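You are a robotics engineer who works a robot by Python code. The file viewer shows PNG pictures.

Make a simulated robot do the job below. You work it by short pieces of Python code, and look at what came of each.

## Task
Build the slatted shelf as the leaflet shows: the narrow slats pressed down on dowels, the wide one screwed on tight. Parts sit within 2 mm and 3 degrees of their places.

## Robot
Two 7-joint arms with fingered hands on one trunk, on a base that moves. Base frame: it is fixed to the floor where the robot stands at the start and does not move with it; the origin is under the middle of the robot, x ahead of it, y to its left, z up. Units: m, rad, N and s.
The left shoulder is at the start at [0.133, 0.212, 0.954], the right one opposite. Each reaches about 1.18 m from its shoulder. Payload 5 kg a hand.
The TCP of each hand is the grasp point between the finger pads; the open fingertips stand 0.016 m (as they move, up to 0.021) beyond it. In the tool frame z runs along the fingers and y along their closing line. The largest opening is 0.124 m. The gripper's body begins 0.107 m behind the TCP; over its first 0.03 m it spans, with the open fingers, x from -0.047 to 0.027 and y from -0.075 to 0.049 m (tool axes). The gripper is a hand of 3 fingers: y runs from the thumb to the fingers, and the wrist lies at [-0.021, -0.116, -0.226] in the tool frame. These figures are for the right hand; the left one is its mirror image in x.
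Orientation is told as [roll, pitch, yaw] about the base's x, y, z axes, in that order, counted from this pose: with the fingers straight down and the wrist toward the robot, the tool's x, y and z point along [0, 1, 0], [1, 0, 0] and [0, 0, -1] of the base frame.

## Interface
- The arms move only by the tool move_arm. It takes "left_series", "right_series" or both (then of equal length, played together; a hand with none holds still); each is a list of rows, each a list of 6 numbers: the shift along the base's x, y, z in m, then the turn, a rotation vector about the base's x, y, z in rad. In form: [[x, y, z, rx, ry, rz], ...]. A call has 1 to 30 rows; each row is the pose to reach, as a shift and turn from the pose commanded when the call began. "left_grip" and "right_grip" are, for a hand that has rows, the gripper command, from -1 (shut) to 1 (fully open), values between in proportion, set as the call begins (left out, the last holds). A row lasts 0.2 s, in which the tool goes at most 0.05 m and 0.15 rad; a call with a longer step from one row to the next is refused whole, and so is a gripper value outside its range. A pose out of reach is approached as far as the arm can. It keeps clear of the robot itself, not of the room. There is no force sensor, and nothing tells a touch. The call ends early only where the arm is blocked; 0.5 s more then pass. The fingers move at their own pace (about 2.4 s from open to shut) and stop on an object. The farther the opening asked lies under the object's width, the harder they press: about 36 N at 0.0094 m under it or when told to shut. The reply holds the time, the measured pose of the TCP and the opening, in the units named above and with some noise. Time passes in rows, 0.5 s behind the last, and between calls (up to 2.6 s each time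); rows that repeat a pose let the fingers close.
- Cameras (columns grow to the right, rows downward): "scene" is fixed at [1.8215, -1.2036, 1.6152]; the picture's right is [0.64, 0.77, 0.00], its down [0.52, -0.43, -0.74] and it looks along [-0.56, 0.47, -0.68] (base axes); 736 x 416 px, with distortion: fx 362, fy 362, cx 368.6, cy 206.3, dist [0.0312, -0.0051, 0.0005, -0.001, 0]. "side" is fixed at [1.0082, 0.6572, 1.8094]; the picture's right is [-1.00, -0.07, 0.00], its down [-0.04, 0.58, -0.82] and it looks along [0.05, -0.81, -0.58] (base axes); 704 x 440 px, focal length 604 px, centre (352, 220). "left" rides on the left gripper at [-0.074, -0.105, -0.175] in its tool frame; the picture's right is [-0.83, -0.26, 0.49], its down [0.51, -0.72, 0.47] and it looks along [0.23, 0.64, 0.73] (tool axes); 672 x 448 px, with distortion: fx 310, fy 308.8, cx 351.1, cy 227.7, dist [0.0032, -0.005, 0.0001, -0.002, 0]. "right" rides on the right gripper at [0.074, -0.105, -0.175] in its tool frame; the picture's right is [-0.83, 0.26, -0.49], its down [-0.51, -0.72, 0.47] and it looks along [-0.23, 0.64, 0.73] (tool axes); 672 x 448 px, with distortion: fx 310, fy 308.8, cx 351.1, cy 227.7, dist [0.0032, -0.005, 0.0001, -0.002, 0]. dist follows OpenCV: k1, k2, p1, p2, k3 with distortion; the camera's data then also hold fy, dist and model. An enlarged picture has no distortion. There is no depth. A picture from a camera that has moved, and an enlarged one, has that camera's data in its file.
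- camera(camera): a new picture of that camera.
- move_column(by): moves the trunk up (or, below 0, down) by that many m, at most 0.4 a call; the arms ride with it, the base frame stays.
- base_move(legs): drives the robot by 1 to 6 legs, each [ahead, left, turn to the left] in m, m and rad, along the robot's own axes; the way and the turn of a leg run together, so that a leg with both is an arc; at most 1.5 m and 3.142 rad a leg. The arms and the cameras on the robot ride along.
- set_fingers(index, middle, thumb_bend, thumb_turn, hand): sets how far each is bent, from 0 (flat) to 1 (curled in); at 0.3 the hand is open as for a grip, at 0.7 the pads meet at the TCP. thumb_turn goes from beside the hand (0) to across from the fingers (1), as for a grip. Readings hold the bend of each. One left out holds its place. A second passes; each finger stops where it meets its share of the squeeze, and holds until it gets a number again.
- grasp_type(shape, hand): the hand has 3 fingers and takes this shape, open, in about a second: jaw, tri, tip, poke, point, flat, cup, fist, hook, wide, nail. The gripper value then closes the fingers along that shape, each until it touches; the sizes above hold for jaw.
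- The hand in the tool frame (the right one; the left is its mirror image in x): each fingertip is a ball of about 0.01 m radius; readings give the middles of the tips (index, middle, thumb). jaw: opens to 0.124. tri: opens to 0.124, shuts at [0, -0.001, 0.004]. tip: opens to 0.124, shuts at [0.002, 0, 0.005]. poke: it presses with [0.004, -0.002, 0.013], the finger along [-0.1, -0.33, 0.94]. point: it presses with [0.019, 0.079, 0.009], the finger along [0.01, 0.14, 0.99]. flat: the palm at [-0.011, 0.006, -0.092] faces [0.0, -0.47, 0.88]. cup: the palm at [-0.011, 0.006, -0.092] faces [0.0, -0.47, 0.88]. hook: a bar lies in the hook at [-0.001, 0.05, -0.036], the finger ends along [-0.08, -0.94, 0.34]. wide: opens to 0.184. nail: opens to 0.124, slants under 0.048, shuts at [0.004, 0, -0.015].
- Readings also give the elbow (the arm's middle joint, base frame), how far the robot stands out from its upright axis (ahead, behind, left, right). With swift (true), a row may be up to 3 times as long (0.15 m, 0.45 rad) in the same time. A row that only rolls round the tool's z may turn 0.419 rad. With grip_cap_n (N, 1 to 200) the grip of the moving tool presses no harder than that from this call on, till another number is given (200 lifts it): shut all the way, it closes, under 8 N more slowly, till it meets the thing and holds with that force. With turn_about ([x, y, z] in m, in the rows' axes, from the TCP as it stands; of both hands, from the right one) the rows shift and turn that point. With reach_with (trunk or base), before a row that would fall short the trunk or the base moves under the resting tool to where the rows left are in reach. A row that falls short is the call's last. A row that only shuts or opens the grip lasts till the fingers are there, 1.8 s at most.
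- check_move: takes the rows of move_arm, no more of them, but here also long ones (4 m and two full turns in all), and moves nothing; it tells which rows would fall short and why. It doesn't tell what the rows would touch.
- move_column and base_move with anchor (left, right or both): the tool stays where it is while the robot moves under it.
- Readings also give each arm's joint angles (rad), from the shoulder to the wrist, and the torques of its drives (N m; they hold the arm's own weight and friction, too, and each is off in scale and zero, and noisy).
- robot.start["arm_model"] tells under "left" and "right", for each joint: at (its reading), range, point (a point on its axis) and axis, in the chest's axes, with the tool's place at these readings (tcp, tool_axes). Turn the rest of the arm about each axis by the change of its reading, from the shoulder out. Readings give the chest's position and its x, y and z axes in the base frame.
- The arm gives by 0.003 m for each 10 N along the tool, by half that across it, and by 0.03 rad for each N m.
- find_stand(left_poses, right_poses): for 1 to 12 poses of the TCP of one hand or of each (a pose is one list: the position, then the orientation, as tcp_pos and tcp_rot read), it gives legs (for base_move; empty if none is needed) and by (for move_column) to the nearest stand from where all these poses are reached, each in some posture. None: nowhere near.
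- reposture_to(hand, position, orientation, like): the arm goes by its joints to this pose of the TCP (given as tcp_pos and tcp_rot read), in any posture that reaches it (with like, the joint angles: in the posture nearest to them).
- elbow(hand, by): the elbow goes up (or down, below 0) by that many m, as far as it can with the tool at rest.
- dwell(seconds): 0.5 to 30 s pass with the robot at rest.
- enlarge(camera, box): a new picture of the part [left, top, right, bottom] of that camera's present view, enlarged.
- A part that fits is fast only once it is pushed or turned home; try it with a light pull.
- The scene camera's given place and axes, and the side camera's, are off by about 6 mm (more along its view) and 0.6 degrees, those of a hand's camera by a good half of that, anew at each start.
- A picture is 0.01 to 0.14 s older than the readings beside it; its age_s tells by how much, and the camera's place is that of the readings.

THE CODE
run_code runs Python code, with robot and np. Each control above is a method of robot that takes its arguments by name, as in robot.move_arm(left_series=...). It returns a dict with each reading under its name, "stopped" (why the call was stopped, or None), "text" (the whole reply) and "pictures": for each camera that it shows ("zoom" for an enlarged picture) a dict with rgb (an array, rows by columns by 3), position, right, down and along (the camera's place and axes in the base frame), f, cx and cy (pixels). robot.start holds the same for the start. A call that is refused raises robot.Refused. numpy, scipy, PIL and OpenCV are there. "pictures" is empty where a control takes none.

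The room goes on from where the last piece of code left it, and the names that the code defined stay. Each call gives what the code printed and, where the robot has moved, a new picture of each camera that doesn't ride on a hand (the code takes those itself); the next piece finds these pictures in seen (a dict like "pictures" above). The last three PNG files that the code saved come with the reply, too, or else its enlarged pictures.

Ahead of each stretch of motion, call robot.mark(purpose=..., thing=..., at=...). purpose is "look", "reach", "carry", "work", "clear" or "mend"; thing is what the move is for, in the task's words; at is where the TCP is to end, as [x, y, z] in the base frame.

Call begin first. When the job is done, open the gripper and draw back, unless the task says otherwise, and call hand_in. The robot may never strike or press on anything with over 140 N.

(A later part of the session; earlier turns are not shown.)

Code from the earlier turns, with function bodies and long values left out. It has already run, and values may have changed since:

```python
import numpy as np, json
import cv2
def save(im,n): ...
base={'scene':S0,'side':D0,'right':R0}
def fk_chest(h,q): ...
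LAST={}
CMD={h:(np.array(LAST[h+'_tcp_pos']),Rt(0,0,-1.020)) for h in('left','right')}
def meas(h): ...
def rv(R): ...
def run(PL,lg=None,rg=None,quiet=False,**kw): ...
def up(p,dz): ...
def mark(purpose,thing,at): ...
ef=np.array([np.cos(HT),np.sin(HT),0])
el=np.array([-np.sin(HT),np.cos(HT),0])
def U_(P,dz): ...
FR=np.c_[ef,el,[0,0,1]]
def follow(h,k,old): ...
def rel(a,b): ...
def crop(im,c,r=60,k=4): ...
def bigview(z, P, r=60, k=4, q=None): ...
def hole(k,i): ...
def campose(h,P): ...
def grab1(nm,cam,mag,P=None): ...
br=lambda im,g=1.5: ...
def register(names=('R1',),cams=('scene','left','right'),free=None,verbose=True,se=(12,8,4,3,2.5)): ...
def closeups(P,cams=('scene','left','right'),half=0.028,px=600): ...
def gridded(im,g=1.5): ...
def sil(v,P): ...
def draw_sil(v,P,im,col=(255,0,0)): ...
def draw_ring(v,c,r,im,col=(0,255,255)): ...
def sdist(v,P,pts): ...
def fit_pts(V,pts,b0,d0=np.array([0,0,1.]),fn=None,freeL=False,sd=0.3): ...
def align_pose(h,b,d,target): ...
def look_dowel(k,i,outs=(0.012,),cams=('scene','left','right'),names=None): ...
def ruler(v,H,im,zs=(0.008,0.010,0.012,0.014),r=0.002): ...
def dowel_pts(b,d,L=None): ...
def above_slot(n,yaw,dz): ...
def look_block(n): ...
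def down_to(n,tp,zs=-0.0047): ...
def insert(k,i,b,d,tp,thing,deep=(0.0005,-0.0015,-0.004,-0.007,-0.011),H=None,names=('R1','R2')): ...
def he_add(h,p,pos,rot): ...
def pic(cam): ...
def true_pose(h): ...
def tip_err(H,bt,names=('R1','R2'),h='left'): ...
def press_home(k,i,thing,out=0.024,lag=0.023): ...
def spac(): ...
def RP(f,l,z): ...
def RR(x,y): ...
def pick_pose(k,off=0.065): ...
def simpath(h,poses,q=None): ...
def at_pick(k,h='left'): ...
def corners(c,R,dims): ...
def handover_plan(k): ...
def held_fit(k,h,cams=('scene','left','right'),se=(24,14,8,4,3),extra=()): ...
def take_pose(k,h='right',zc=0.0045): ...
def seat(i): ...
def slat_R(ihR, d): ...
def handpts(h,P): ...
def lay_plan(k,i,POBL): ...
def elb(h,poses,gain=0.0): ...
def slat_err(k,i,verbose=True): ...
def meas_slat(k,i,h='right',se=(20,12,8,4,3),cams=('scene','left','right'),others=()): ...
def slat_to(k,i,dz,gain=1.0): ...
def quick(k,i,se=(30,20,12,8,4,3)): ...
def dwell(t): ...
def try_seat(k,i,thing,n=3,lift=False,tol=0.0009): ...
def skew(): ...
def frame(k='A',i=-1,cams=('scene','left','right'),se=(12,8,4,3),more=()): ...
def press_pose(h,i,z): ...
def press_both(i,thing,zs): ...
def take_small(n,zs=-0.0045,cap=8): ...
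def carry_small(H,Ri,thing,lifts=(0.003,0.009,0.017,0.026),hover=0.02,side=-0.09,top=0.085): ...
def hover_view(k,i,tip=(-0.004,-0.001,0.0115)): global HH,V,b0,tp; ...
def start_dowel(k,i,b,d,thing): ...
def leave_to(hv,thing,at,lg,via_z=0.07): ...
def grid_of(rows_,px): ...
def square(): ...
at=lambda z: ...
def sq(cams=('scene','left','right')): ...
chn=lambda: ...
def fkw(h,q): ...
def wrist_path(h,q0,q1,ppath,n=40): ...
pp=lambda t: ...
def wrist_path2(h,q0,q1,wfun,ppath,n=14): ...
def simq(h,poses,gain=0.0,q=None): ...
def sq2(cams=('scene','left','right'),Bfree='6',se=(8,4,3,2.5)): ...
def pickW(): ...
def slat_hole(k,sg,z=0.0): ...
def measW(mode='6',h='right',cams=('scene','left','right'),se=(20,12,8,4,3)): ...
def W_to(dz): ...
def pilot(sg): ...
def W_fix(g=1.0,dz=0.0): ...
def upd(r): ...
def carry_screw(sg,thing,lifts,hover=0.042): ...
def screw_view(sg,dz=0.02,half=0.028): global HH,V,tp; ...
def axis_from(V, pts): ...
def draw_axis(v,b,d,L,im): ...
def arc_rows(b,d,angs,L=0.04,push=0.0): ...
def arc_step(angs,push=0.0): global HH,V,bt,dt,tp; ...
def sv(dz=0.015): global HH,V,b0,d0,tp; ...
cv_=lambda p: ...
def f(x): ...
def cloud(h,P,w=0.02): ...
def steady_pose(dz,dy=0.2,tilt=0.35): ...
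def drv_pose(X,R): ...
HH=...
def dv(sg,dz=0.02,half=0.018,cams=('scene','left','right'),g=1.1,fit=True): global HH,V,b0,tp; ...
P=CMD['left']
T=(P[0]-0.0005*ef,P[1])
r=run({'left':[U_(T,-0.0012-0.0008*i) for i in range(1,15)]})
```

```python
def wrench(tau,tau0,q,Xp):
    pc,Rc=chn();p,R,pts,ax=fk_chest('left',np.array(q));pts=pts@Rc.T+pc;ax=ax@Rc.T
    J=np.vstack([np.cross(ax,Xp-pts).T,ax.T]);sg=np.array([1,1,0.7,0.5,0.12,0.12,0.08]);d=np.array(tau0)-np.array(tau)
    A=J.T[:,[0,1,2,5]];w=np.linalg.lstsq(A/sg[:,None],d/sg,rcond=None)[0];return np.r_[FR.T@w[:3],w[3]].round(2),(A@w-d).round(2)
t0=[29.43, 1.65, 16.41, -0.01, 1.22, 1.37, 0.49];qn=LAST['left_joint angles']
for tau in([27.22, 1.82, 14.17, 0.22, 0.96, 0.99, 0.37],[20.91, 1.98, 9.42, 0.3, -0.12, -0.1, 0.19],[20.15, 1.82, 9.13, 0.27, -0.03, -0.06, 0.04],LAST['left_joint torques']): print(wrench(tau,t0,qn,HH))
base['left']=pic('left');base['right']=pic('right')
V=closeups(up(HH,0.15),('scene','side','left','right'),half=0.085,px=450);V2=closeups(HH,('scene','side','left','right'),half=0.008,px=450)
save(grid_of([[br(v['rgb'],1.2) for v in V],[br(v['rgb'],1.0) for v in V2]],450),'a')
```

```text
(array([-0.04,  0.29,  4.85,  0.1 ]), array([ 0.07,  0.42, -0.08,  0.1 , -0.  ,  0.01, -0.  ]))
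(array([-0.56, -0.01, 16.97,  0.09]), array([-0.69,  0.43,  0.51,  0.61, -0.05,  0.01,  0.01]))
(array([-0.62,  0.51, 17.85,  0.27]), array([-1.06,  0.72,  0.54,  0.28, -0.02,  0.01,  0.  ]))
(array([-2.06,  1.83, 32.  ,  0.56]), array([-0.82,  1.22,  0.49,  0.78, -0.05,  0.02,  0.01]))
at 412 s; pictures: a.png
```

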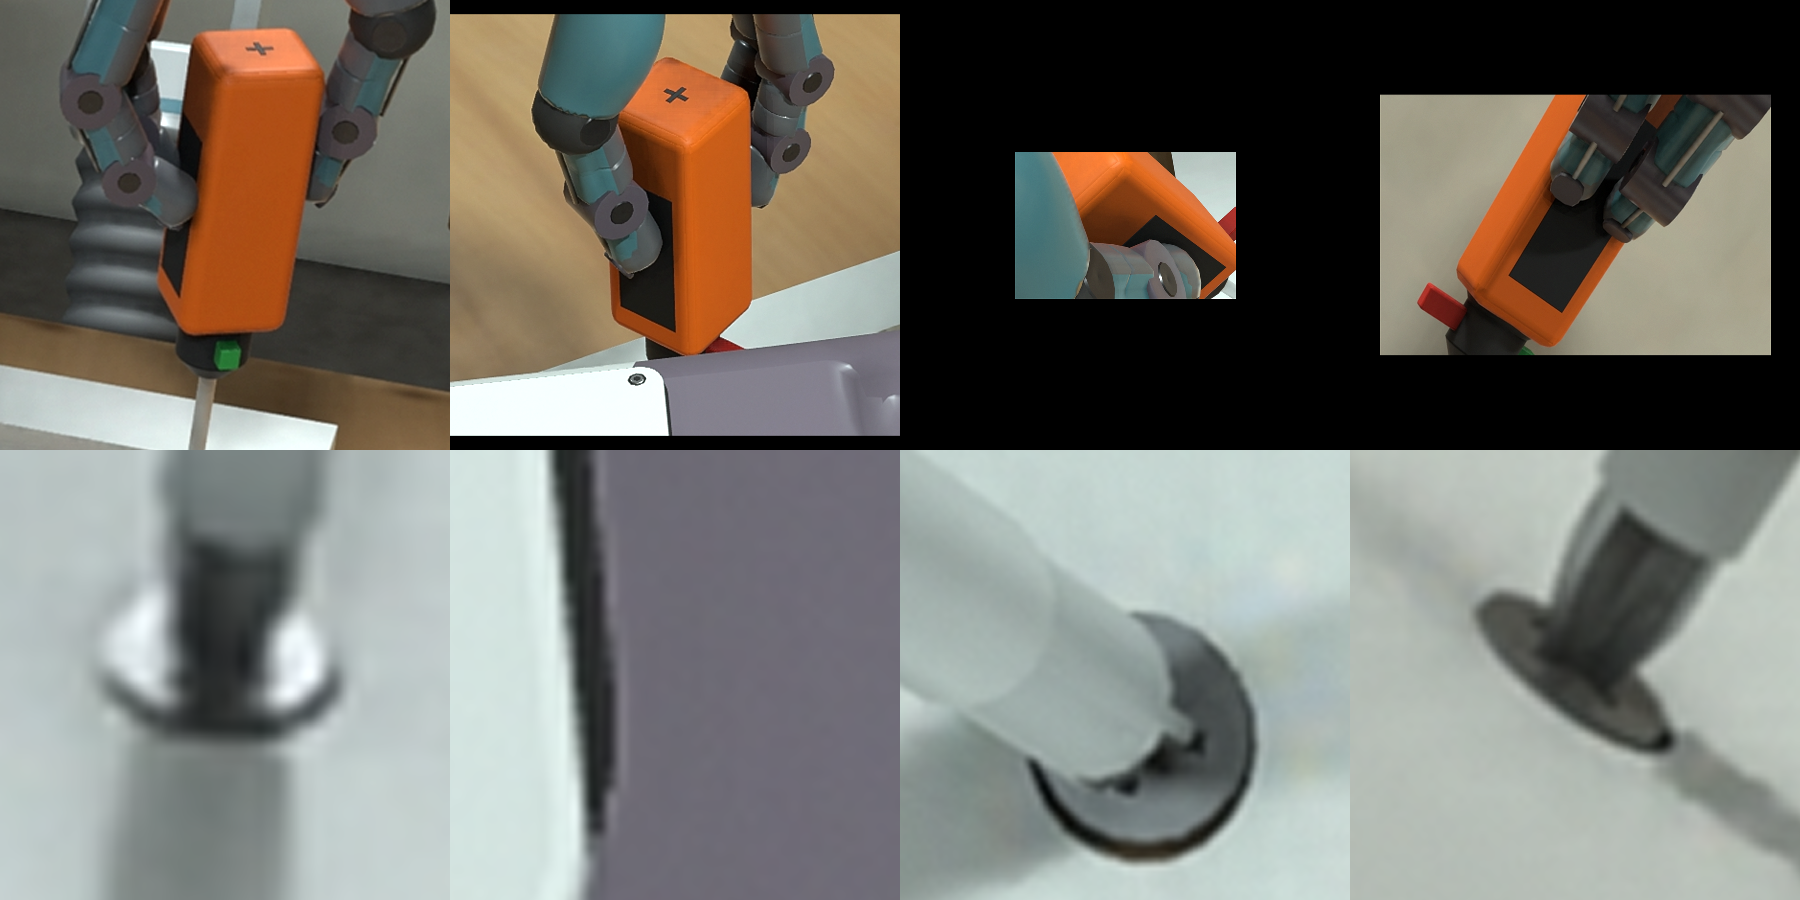

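```python
r=upd(robot.dwell(seconds=0.5));print(r['clock'],r['left_fingertips'],r['left_joint torques'],((meas('left')[0]-CMD['left'][0])*1000).round(1),(rv(meas('left')[1]@CMD['left'][1].T)*1000).round(1))
print(wrench(r['left_joint torques'],t0,r['left_joint angles'],HH))
dv(1,dz=0.002,half=0.008,g=1.0)
for v in V:
    pass
save(grid_of([[draw_ring(v,up(HH,0.0005),0.004,draw_ring(v,HH,0.004,br(v['rgb'],1.0).copy()),(255,0,0)) for v in V],[br(v['rgb'],1.0) for v in V]],600),'a')
```

```text
413.0 [[-0.0083, 0.0266, 0.0049], [0.0161, 0.0219, 0.0026], [-0.01, -0.0293, 0.0034]] [18.51, 2.17, 7.03, 0.74, -0.5, -0.18, -0.29] [-0.6  0.3  7.9] [-0.2 -4.2 15.9]
(array([-1.4 ,  1.14, 22.79,  0.51]), array([-0.68,  1.64,  0.33,  0.76, -0.04,  0.03,  0.01]))
W hole minus pilot (fwd,left,up): right [0.2  0.17 0.  ] left [0.1  0.17 0.  ] | slats vs rails [array([ 0.09, -0.03]), array([0.34, 0.09])] B-A -0.11 180.19
pred tip [-0.4  0.2 -5.5] lag [-0.1 -0.7  9.5] [ 1.7 -3.7 17. ] torques [18.51, 2.17, 7.03, 0.74, -0.5, -0.18, -0.29]
at 413 s; pictures: scene, side, a.png
```

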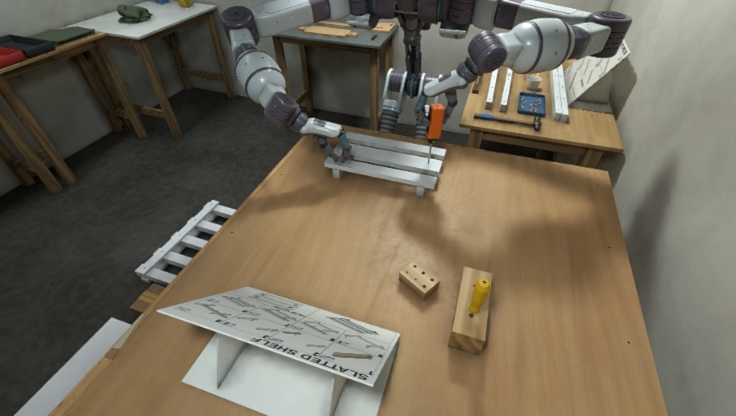

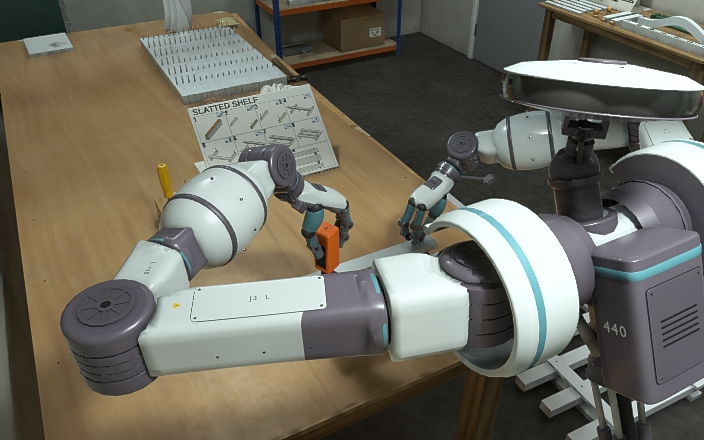

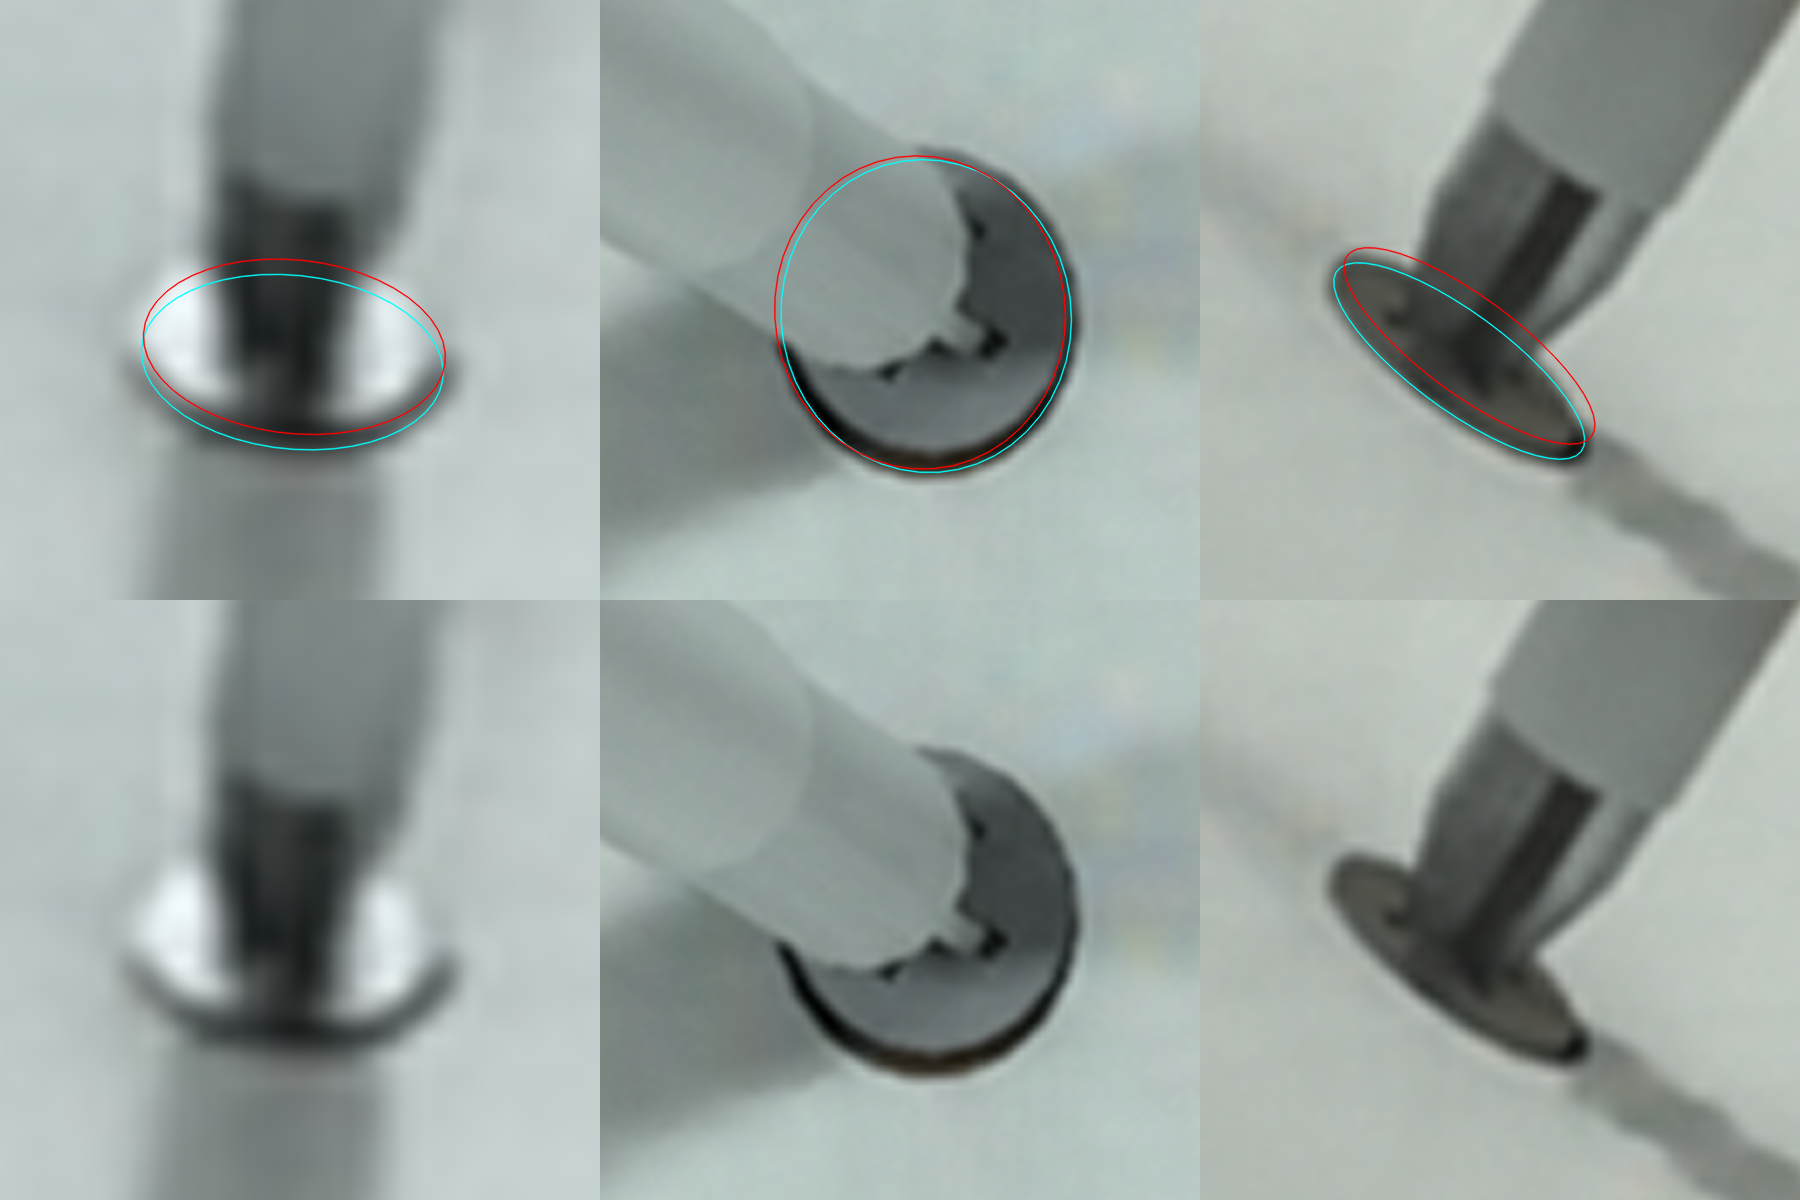

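```python
V0=V
def watch(sg,sec=0.5):
    global V
    r=upd(robot.dwell(seconds=sec));print(r['clock'],r['left_fingertips'],r['left_width'],((meas('left')[0]-CMD['left'][0])*1000).round(1),(rv(meas('left')[1]@CMD['left'][1].T)*1000).round(1),wrench(r['left_joint torques'],t0,r['left_joint angles'],HH)[0])
    base['left']=pic('left');base['right']=pic('right');return closeups(up(HH,0.002),half=0.008,px=450)
V1=watch(1);save(grid_of([[cv2.resize(v['rgb'],(450,450)) for v in V0],[v['rgb'] for v in V1]],450),'a')
```

```text
413.5 [[-0.0083, 0.0266, 0.0049], [0.0161, 0.0219, 0.0026], [-0.01, -0.0293, 0.0034]] 0.0337 [-0.6  0.4  7.7] [-0.9 -3.5 15.9] [-1.43  1.48 23.44  0.48]
at 414 s; pictures: scene, side, a.png
```

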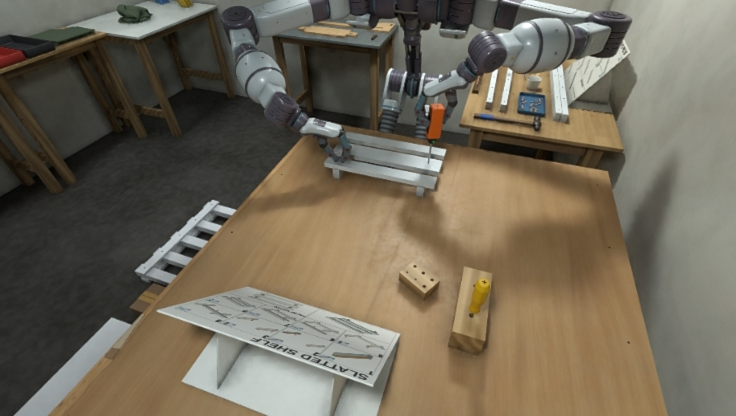

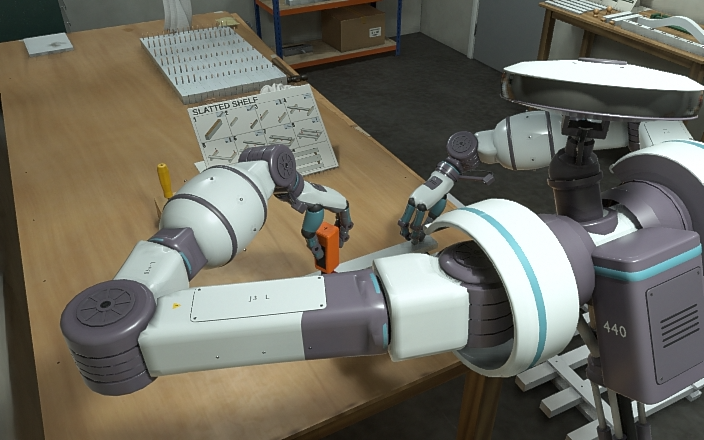

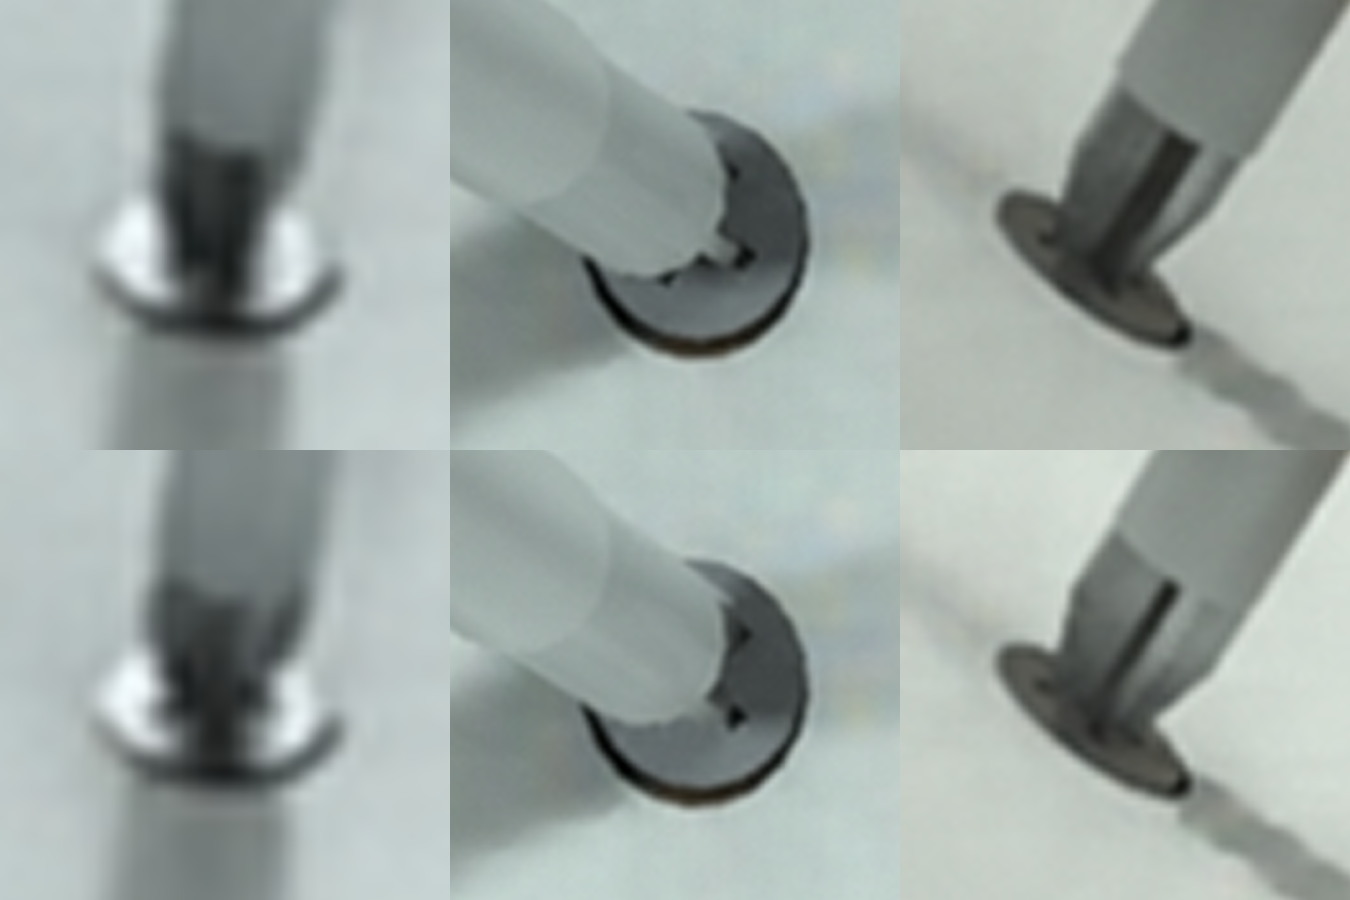

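```python
base['left']=pic('left');base['right']=pic('right');V0=closeups(up(HH,0.002),half=0.008,px=450)
mark('work','left screw',CMD['left'][0])
V1=watch(1)
save(grid_of([[v['rgb'] for v in V0],[v['rgb'] for v in V1]],450),'a')
```

```text
414.0 [[-0.0083, 0.0266, 0.0049], [0.0161, 0.0219, 0.0026], [-0.01, -0.0293, 0.0034]] 0.0337 [-0.6  0.4  7.6] [-0.9 -3.5 15.9] [-1.23  1.12 22.19  0.52]
at 414 s; pictures: scene, side, a.png
```

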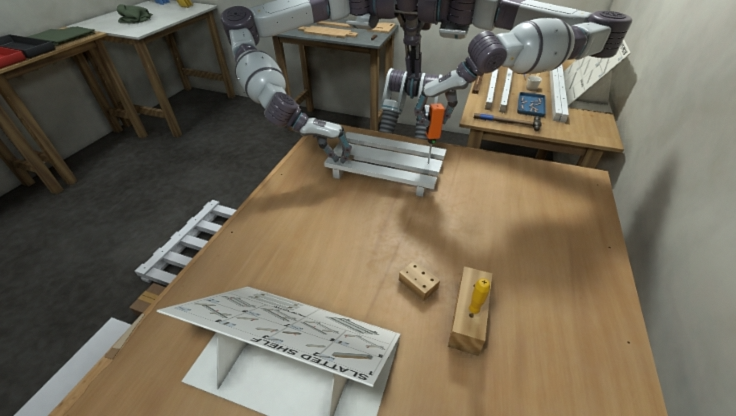

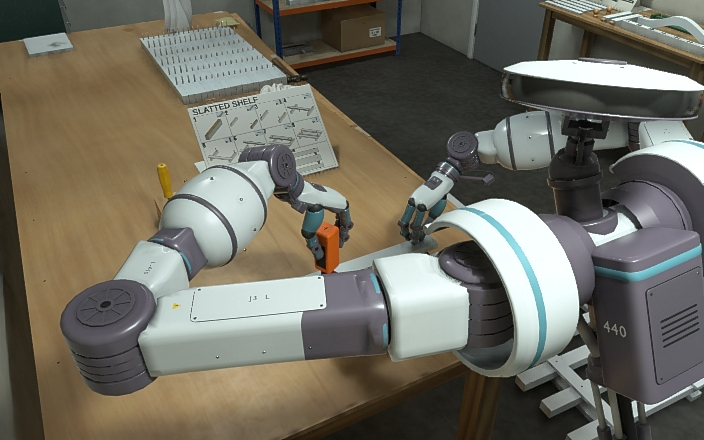

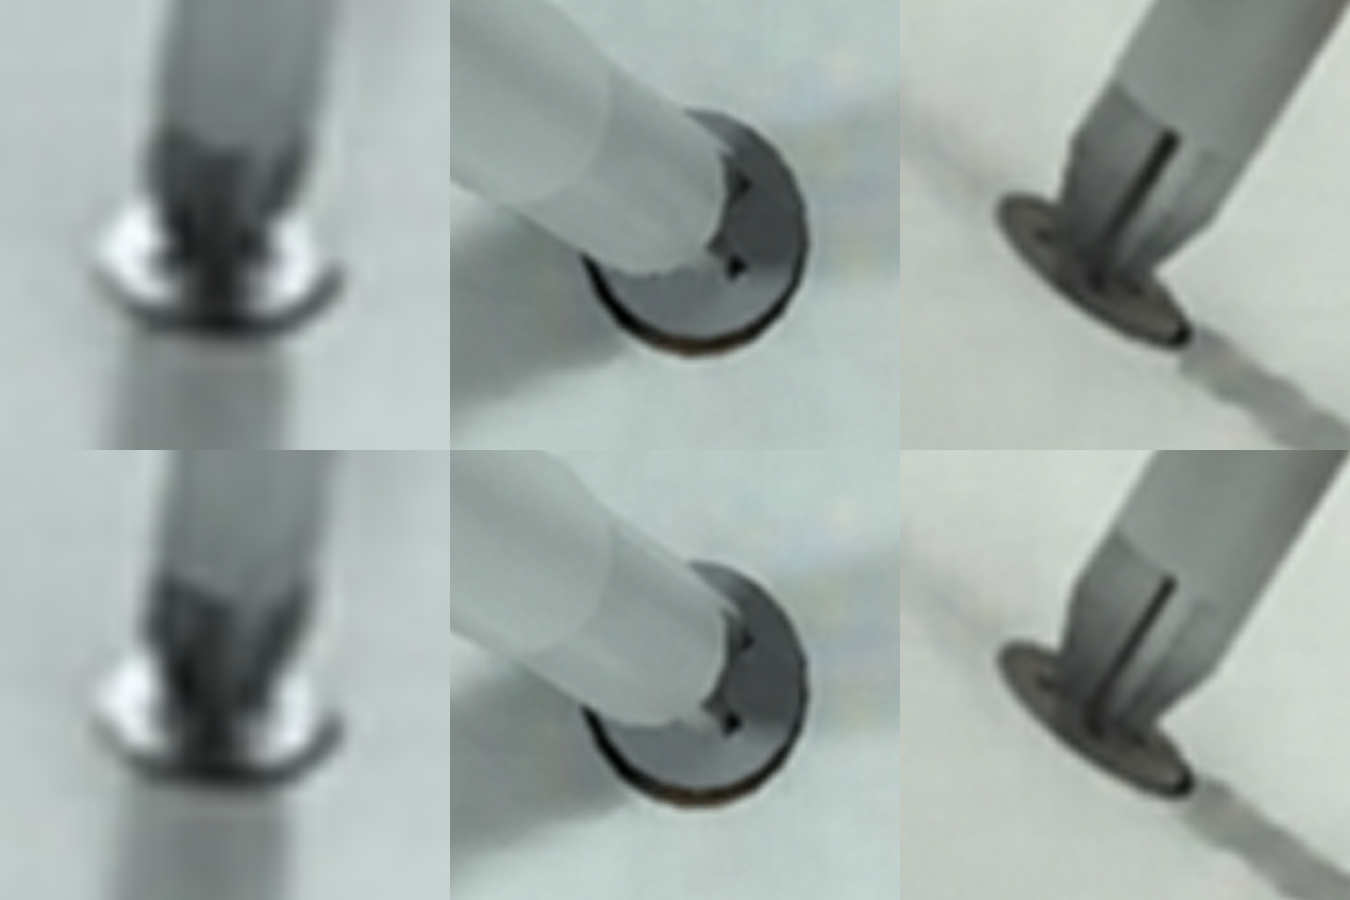

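```python
V0=V1
P=CMD['left'];mark('work','left screw',up(P[0],-0.0025))
r=run({'left':[U_(P,-0.0009),U_(P,-0.0018),U_(P,-0.0025)]})
print(r['left_fingertips'],wrench(r['left_joint torques'],t0,r['left_joint angles'],HH)[0])
base['left']=pic('left');base['right']=pic('right');V1=closeups(up(HH,0.002),half=0.008,px=450)
save(grid_of([[v['rgb'] for v in V0],[v['rgb'] for v in V1]],450),'a')
```

```text
t 414.7 rows 3 chest [0.6904, -0.0625, 1.2618]
  left [ 1.1298 -0.3634  1.0226] err mm [-0.8 -0.1 12.2] mrad [-0.9 -3.5 15.9] w 0.0339 q [1.892, 1.286, -1.438, 2.199, 1.862, -1.028, -0.55] elb [1.3496, 0.1259, 1.2347]
[[-0.0081, 0.0287, 0.005], [0.0158, 0.0214, 0.0029], [-0.01, -0.0293, 0.0034]] [-1.85  1.49 26.07  0.61]
at 415 s; pictures: scene, side, a.png
```

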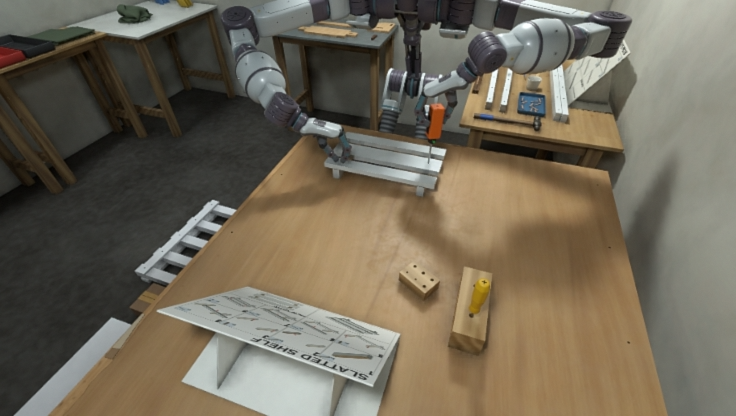

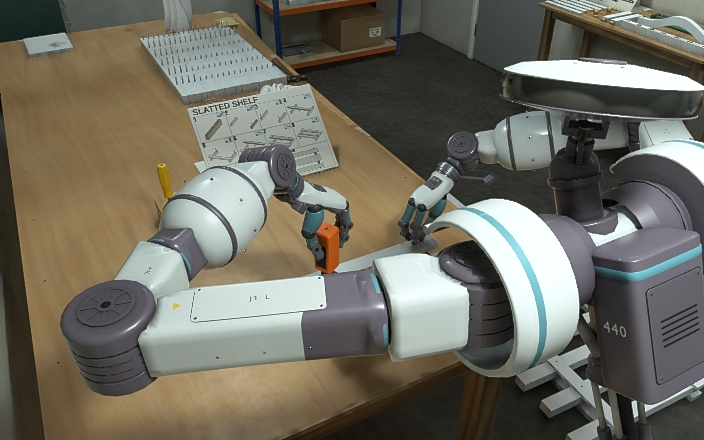

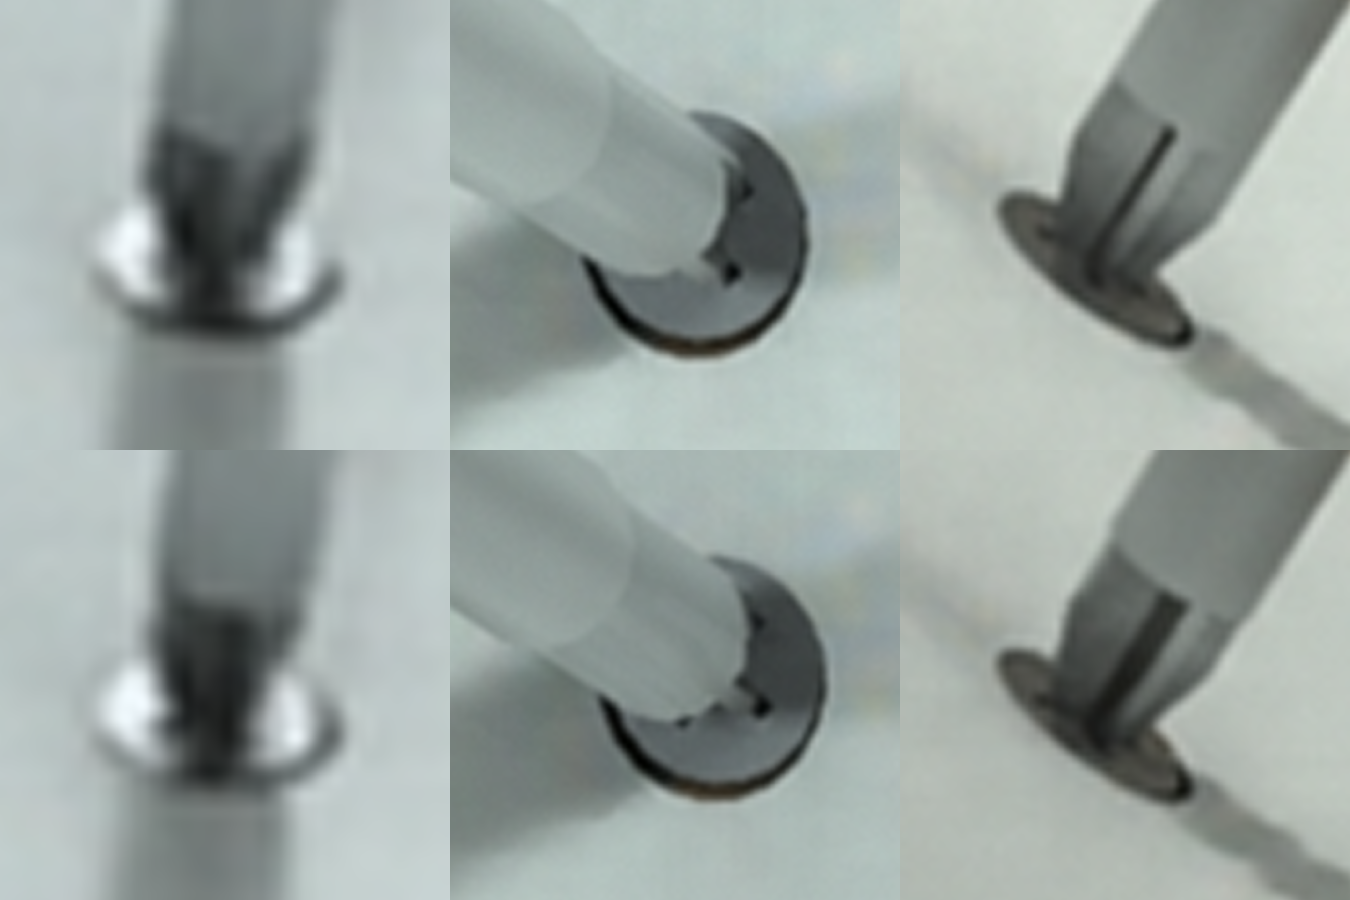

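```python
p,R=meas('left')
Vg=closeups(p+R@np.array([0,0,0.02]),half=0.09,px=600)
save(grid_of([[v['rgb'] for v in Vg]],600),'a')
print(LAST['left_bend'],LAST['left_fingertips'])
```

```text
[0.59, 0.64, 0.57, 0.97] [[-0.0081, 0.0287, 0.005], [0.0158, 0.0214, 0.0029], [-0.01, -0.0293, 0.0034]]
at 415 s; pictures: a.png
```

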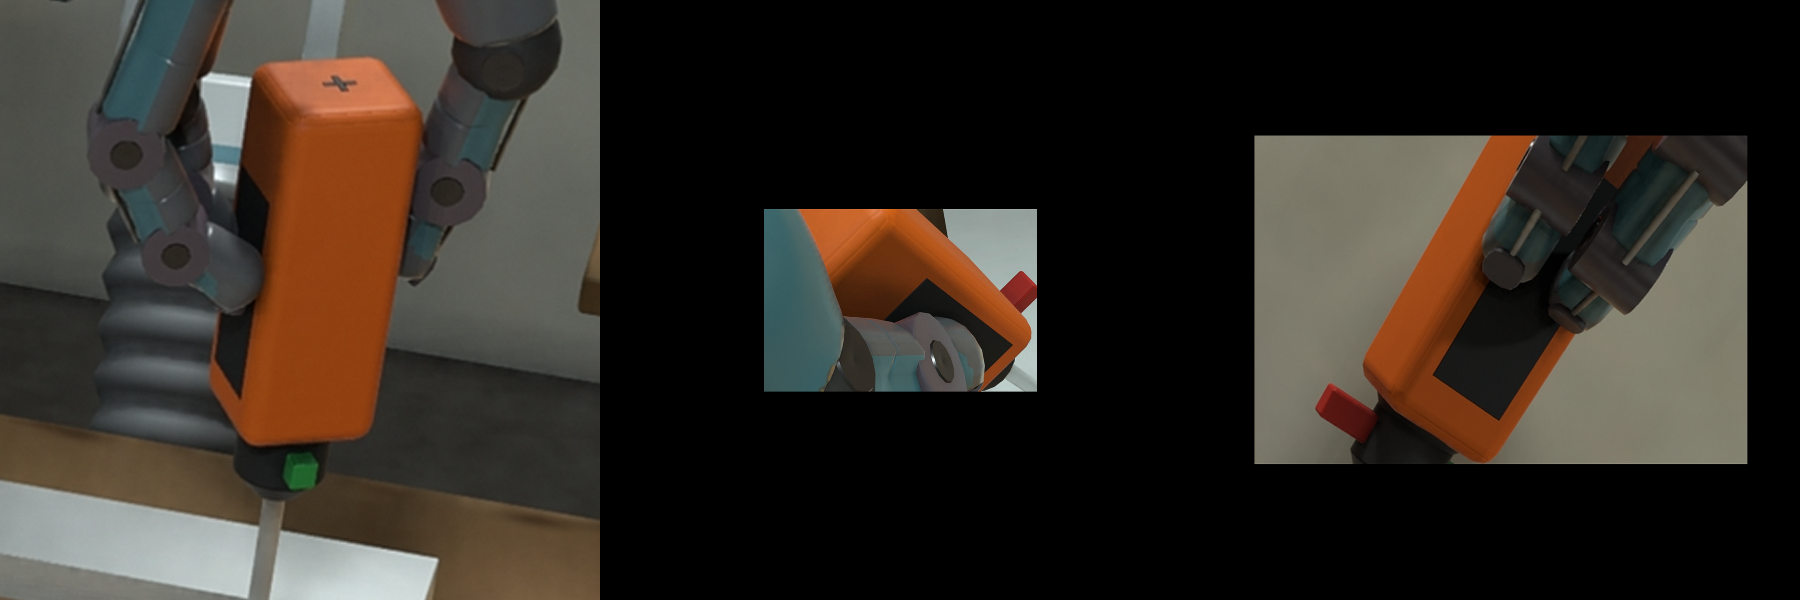

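```python
V0=V1;V1=watch(1)
save(grid_of([[v['rgb'] for v in V0],[v['rgb'] for v in V1]],450),'a')
```

```text
415.6 [[-0.0081, 0.0287, 0.005], [0.0158, 0.0214, 0.0029], [-0.0106, -0.0283, 0.0026]] 0.0339 [-0.9  0.8 10. ] [-0.9 -3.5 16.9] [-1.89  0.83 24.35  0.5 ]
at 417 s; pictures: scene, side, a.png
```

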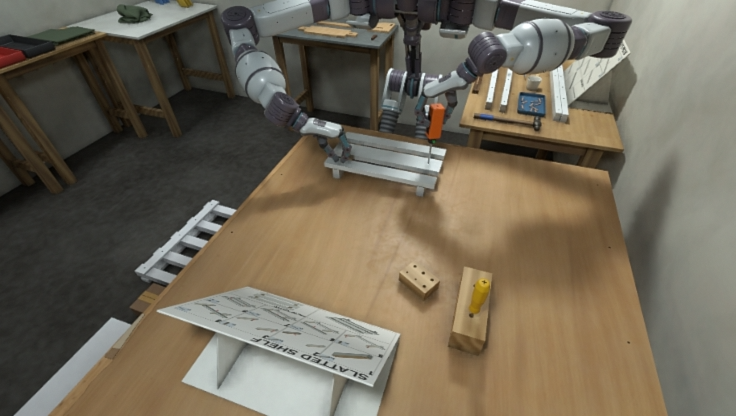

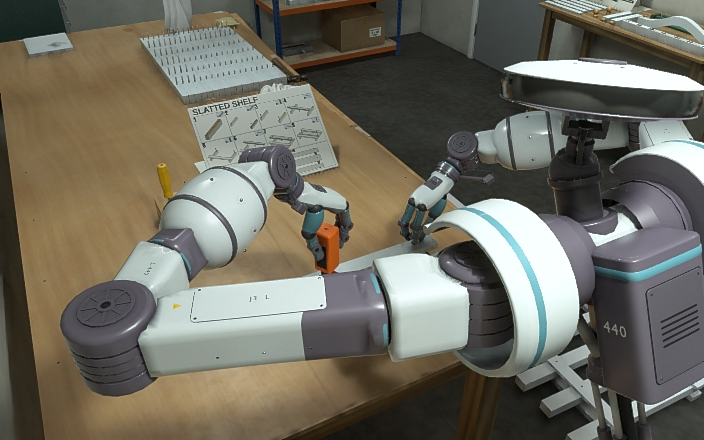

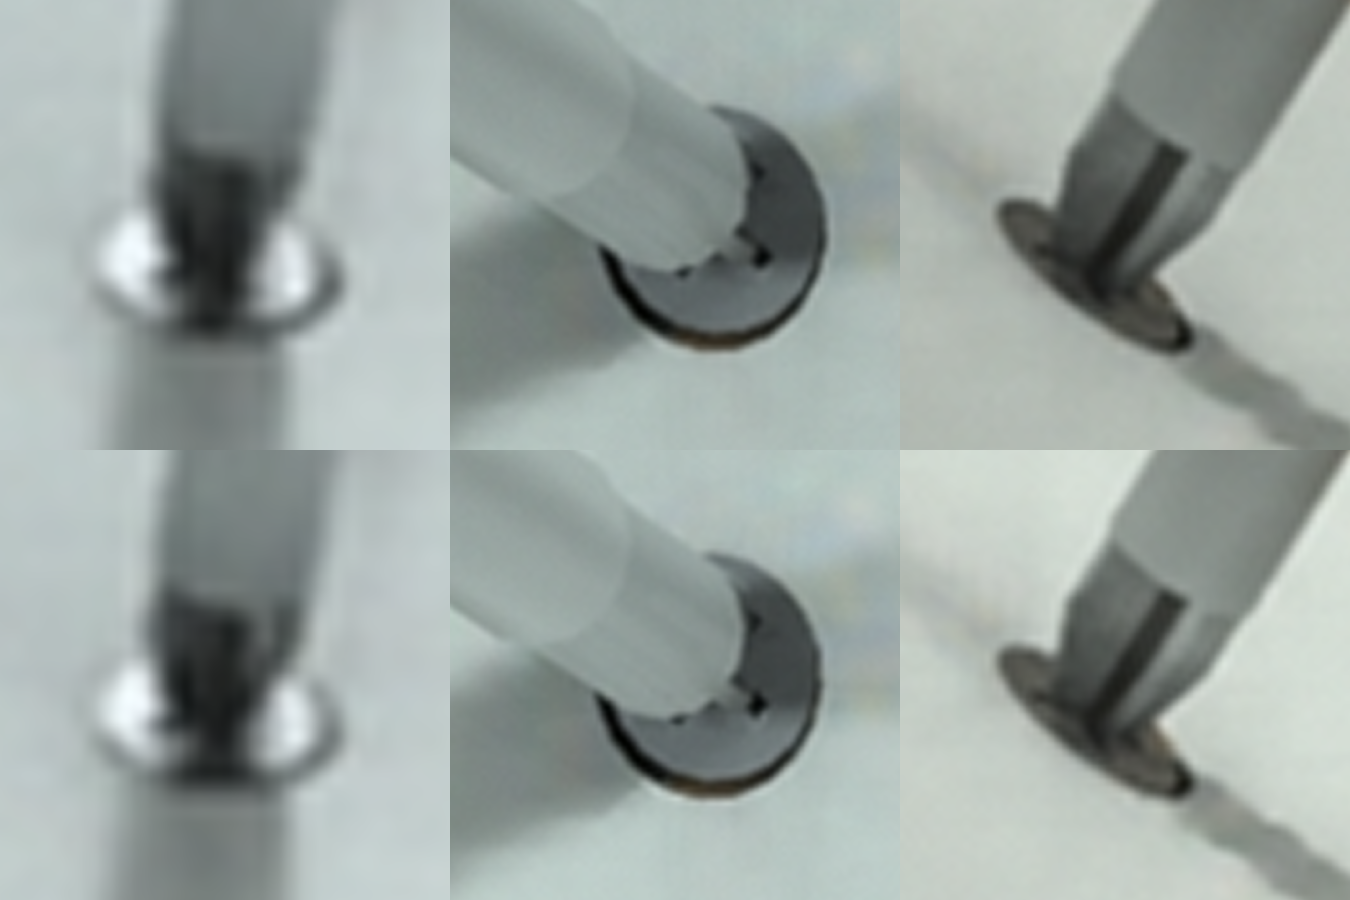

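```python
z1=robot.enlarge(camera='side',box=[225,105,345,180])['pictures']['zoom']['rgb']
z2=robot.enlarge(camera='scene',box=[150,280,290,360])['pictures']['zoom']['rgb']
from PIL import Image
Image.fromarray(z1).resize((1408,880),Image.LANCZOS).save('l1.png')
Image.fromarray(z2[::-1,::-1]).resize((1472,832),Image.LANCZOS).save('l2.png')
```

```text
at 417 s; pictures: l1.png, l2.png
```

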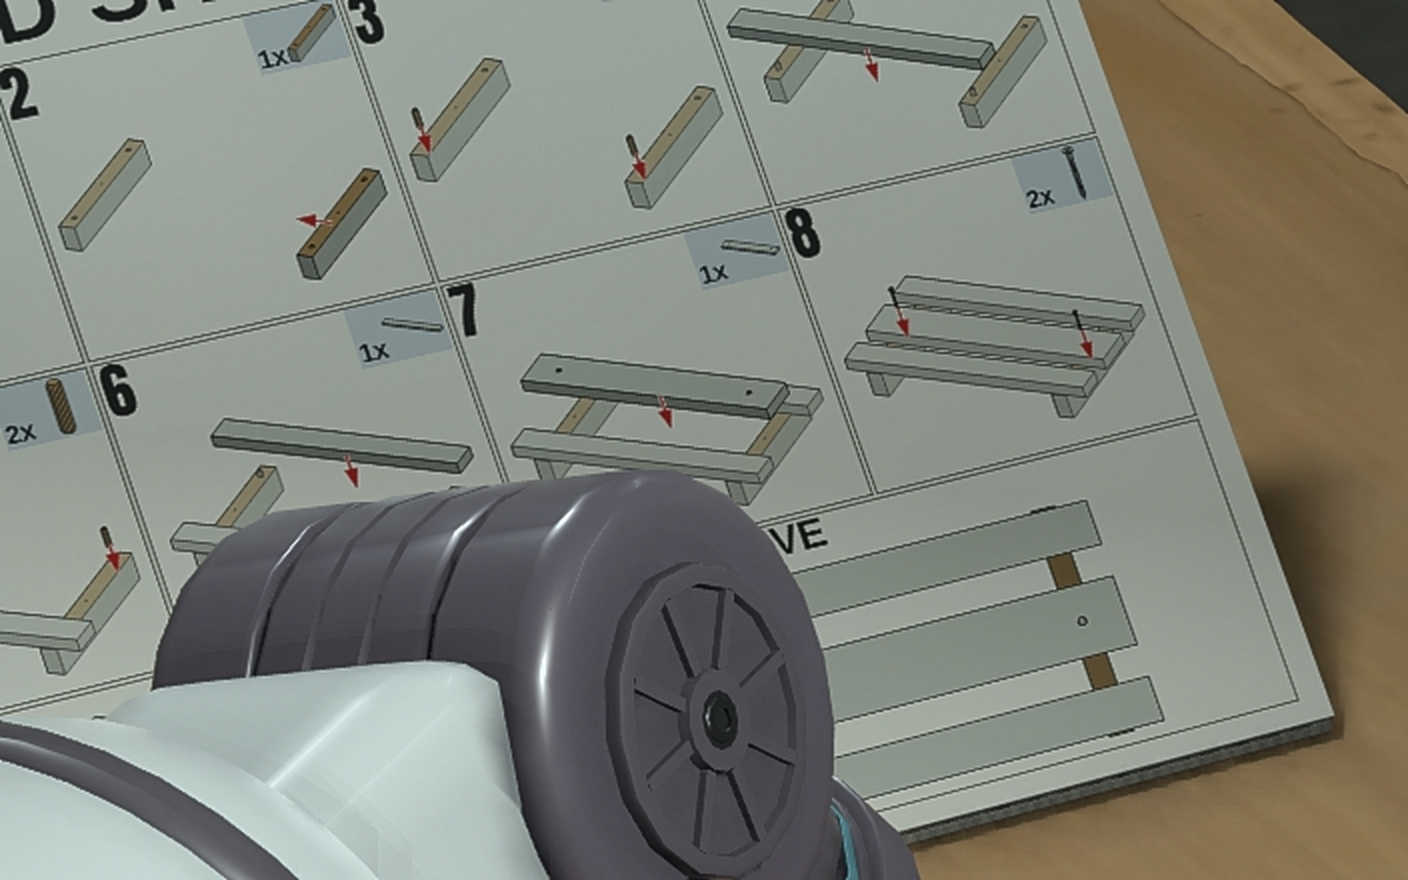

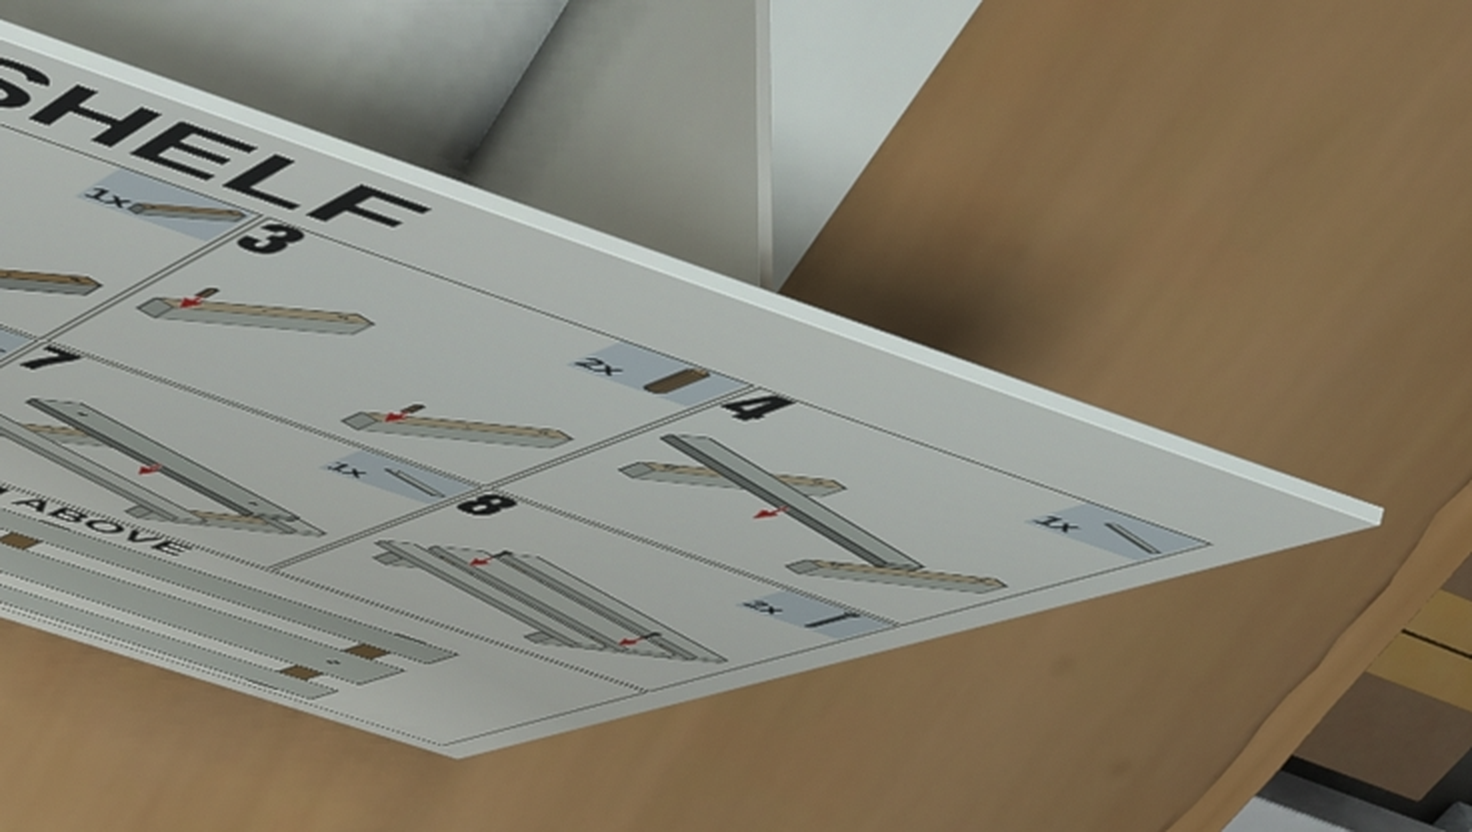

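```python
V0=V1
P=CMD['left'];mark('work','left screw',up(P[0],-0.0025))
r=run({'left':[U_(P,-0.0009),U_(P,-0.0018),U_(P,-0.0025)]})
print(r['left_fingertips'],wrench(r['left_joint torques'],t0,r['left_joint angles'],HH)[0])
base['left']=pic('left');base['right']=pic('right');V1=closeups(up(HH,0.002),half=0.008,px=450)
save(grid_of([[v['rgb'] for v in V0],[v['rgb'] for v in V1]],450),'a')
```

```text
t 417.6 rows 3 chest [0.6906, -0.0625, 1.2617]
  left [ 1.1306 -0.3639  1.0205] err mm [-0.  -0.6 12.6] mrad [-2.2 -2.  15.9] w 0.034 q [1.89, 1.286, -1.438, 2.197, 1.861, -1.025, -0.55] elb [1.3517, 0.1255, 1.2349]
[[-0.0081, 0.0287, 0.005], [0.0158, 0.0194, 0.0022], [-0.0127, -0.0289, 0.004]] [-1.99  0.41 24.99  0.54]
at 418 s; pictures: scene, side, a.png
```

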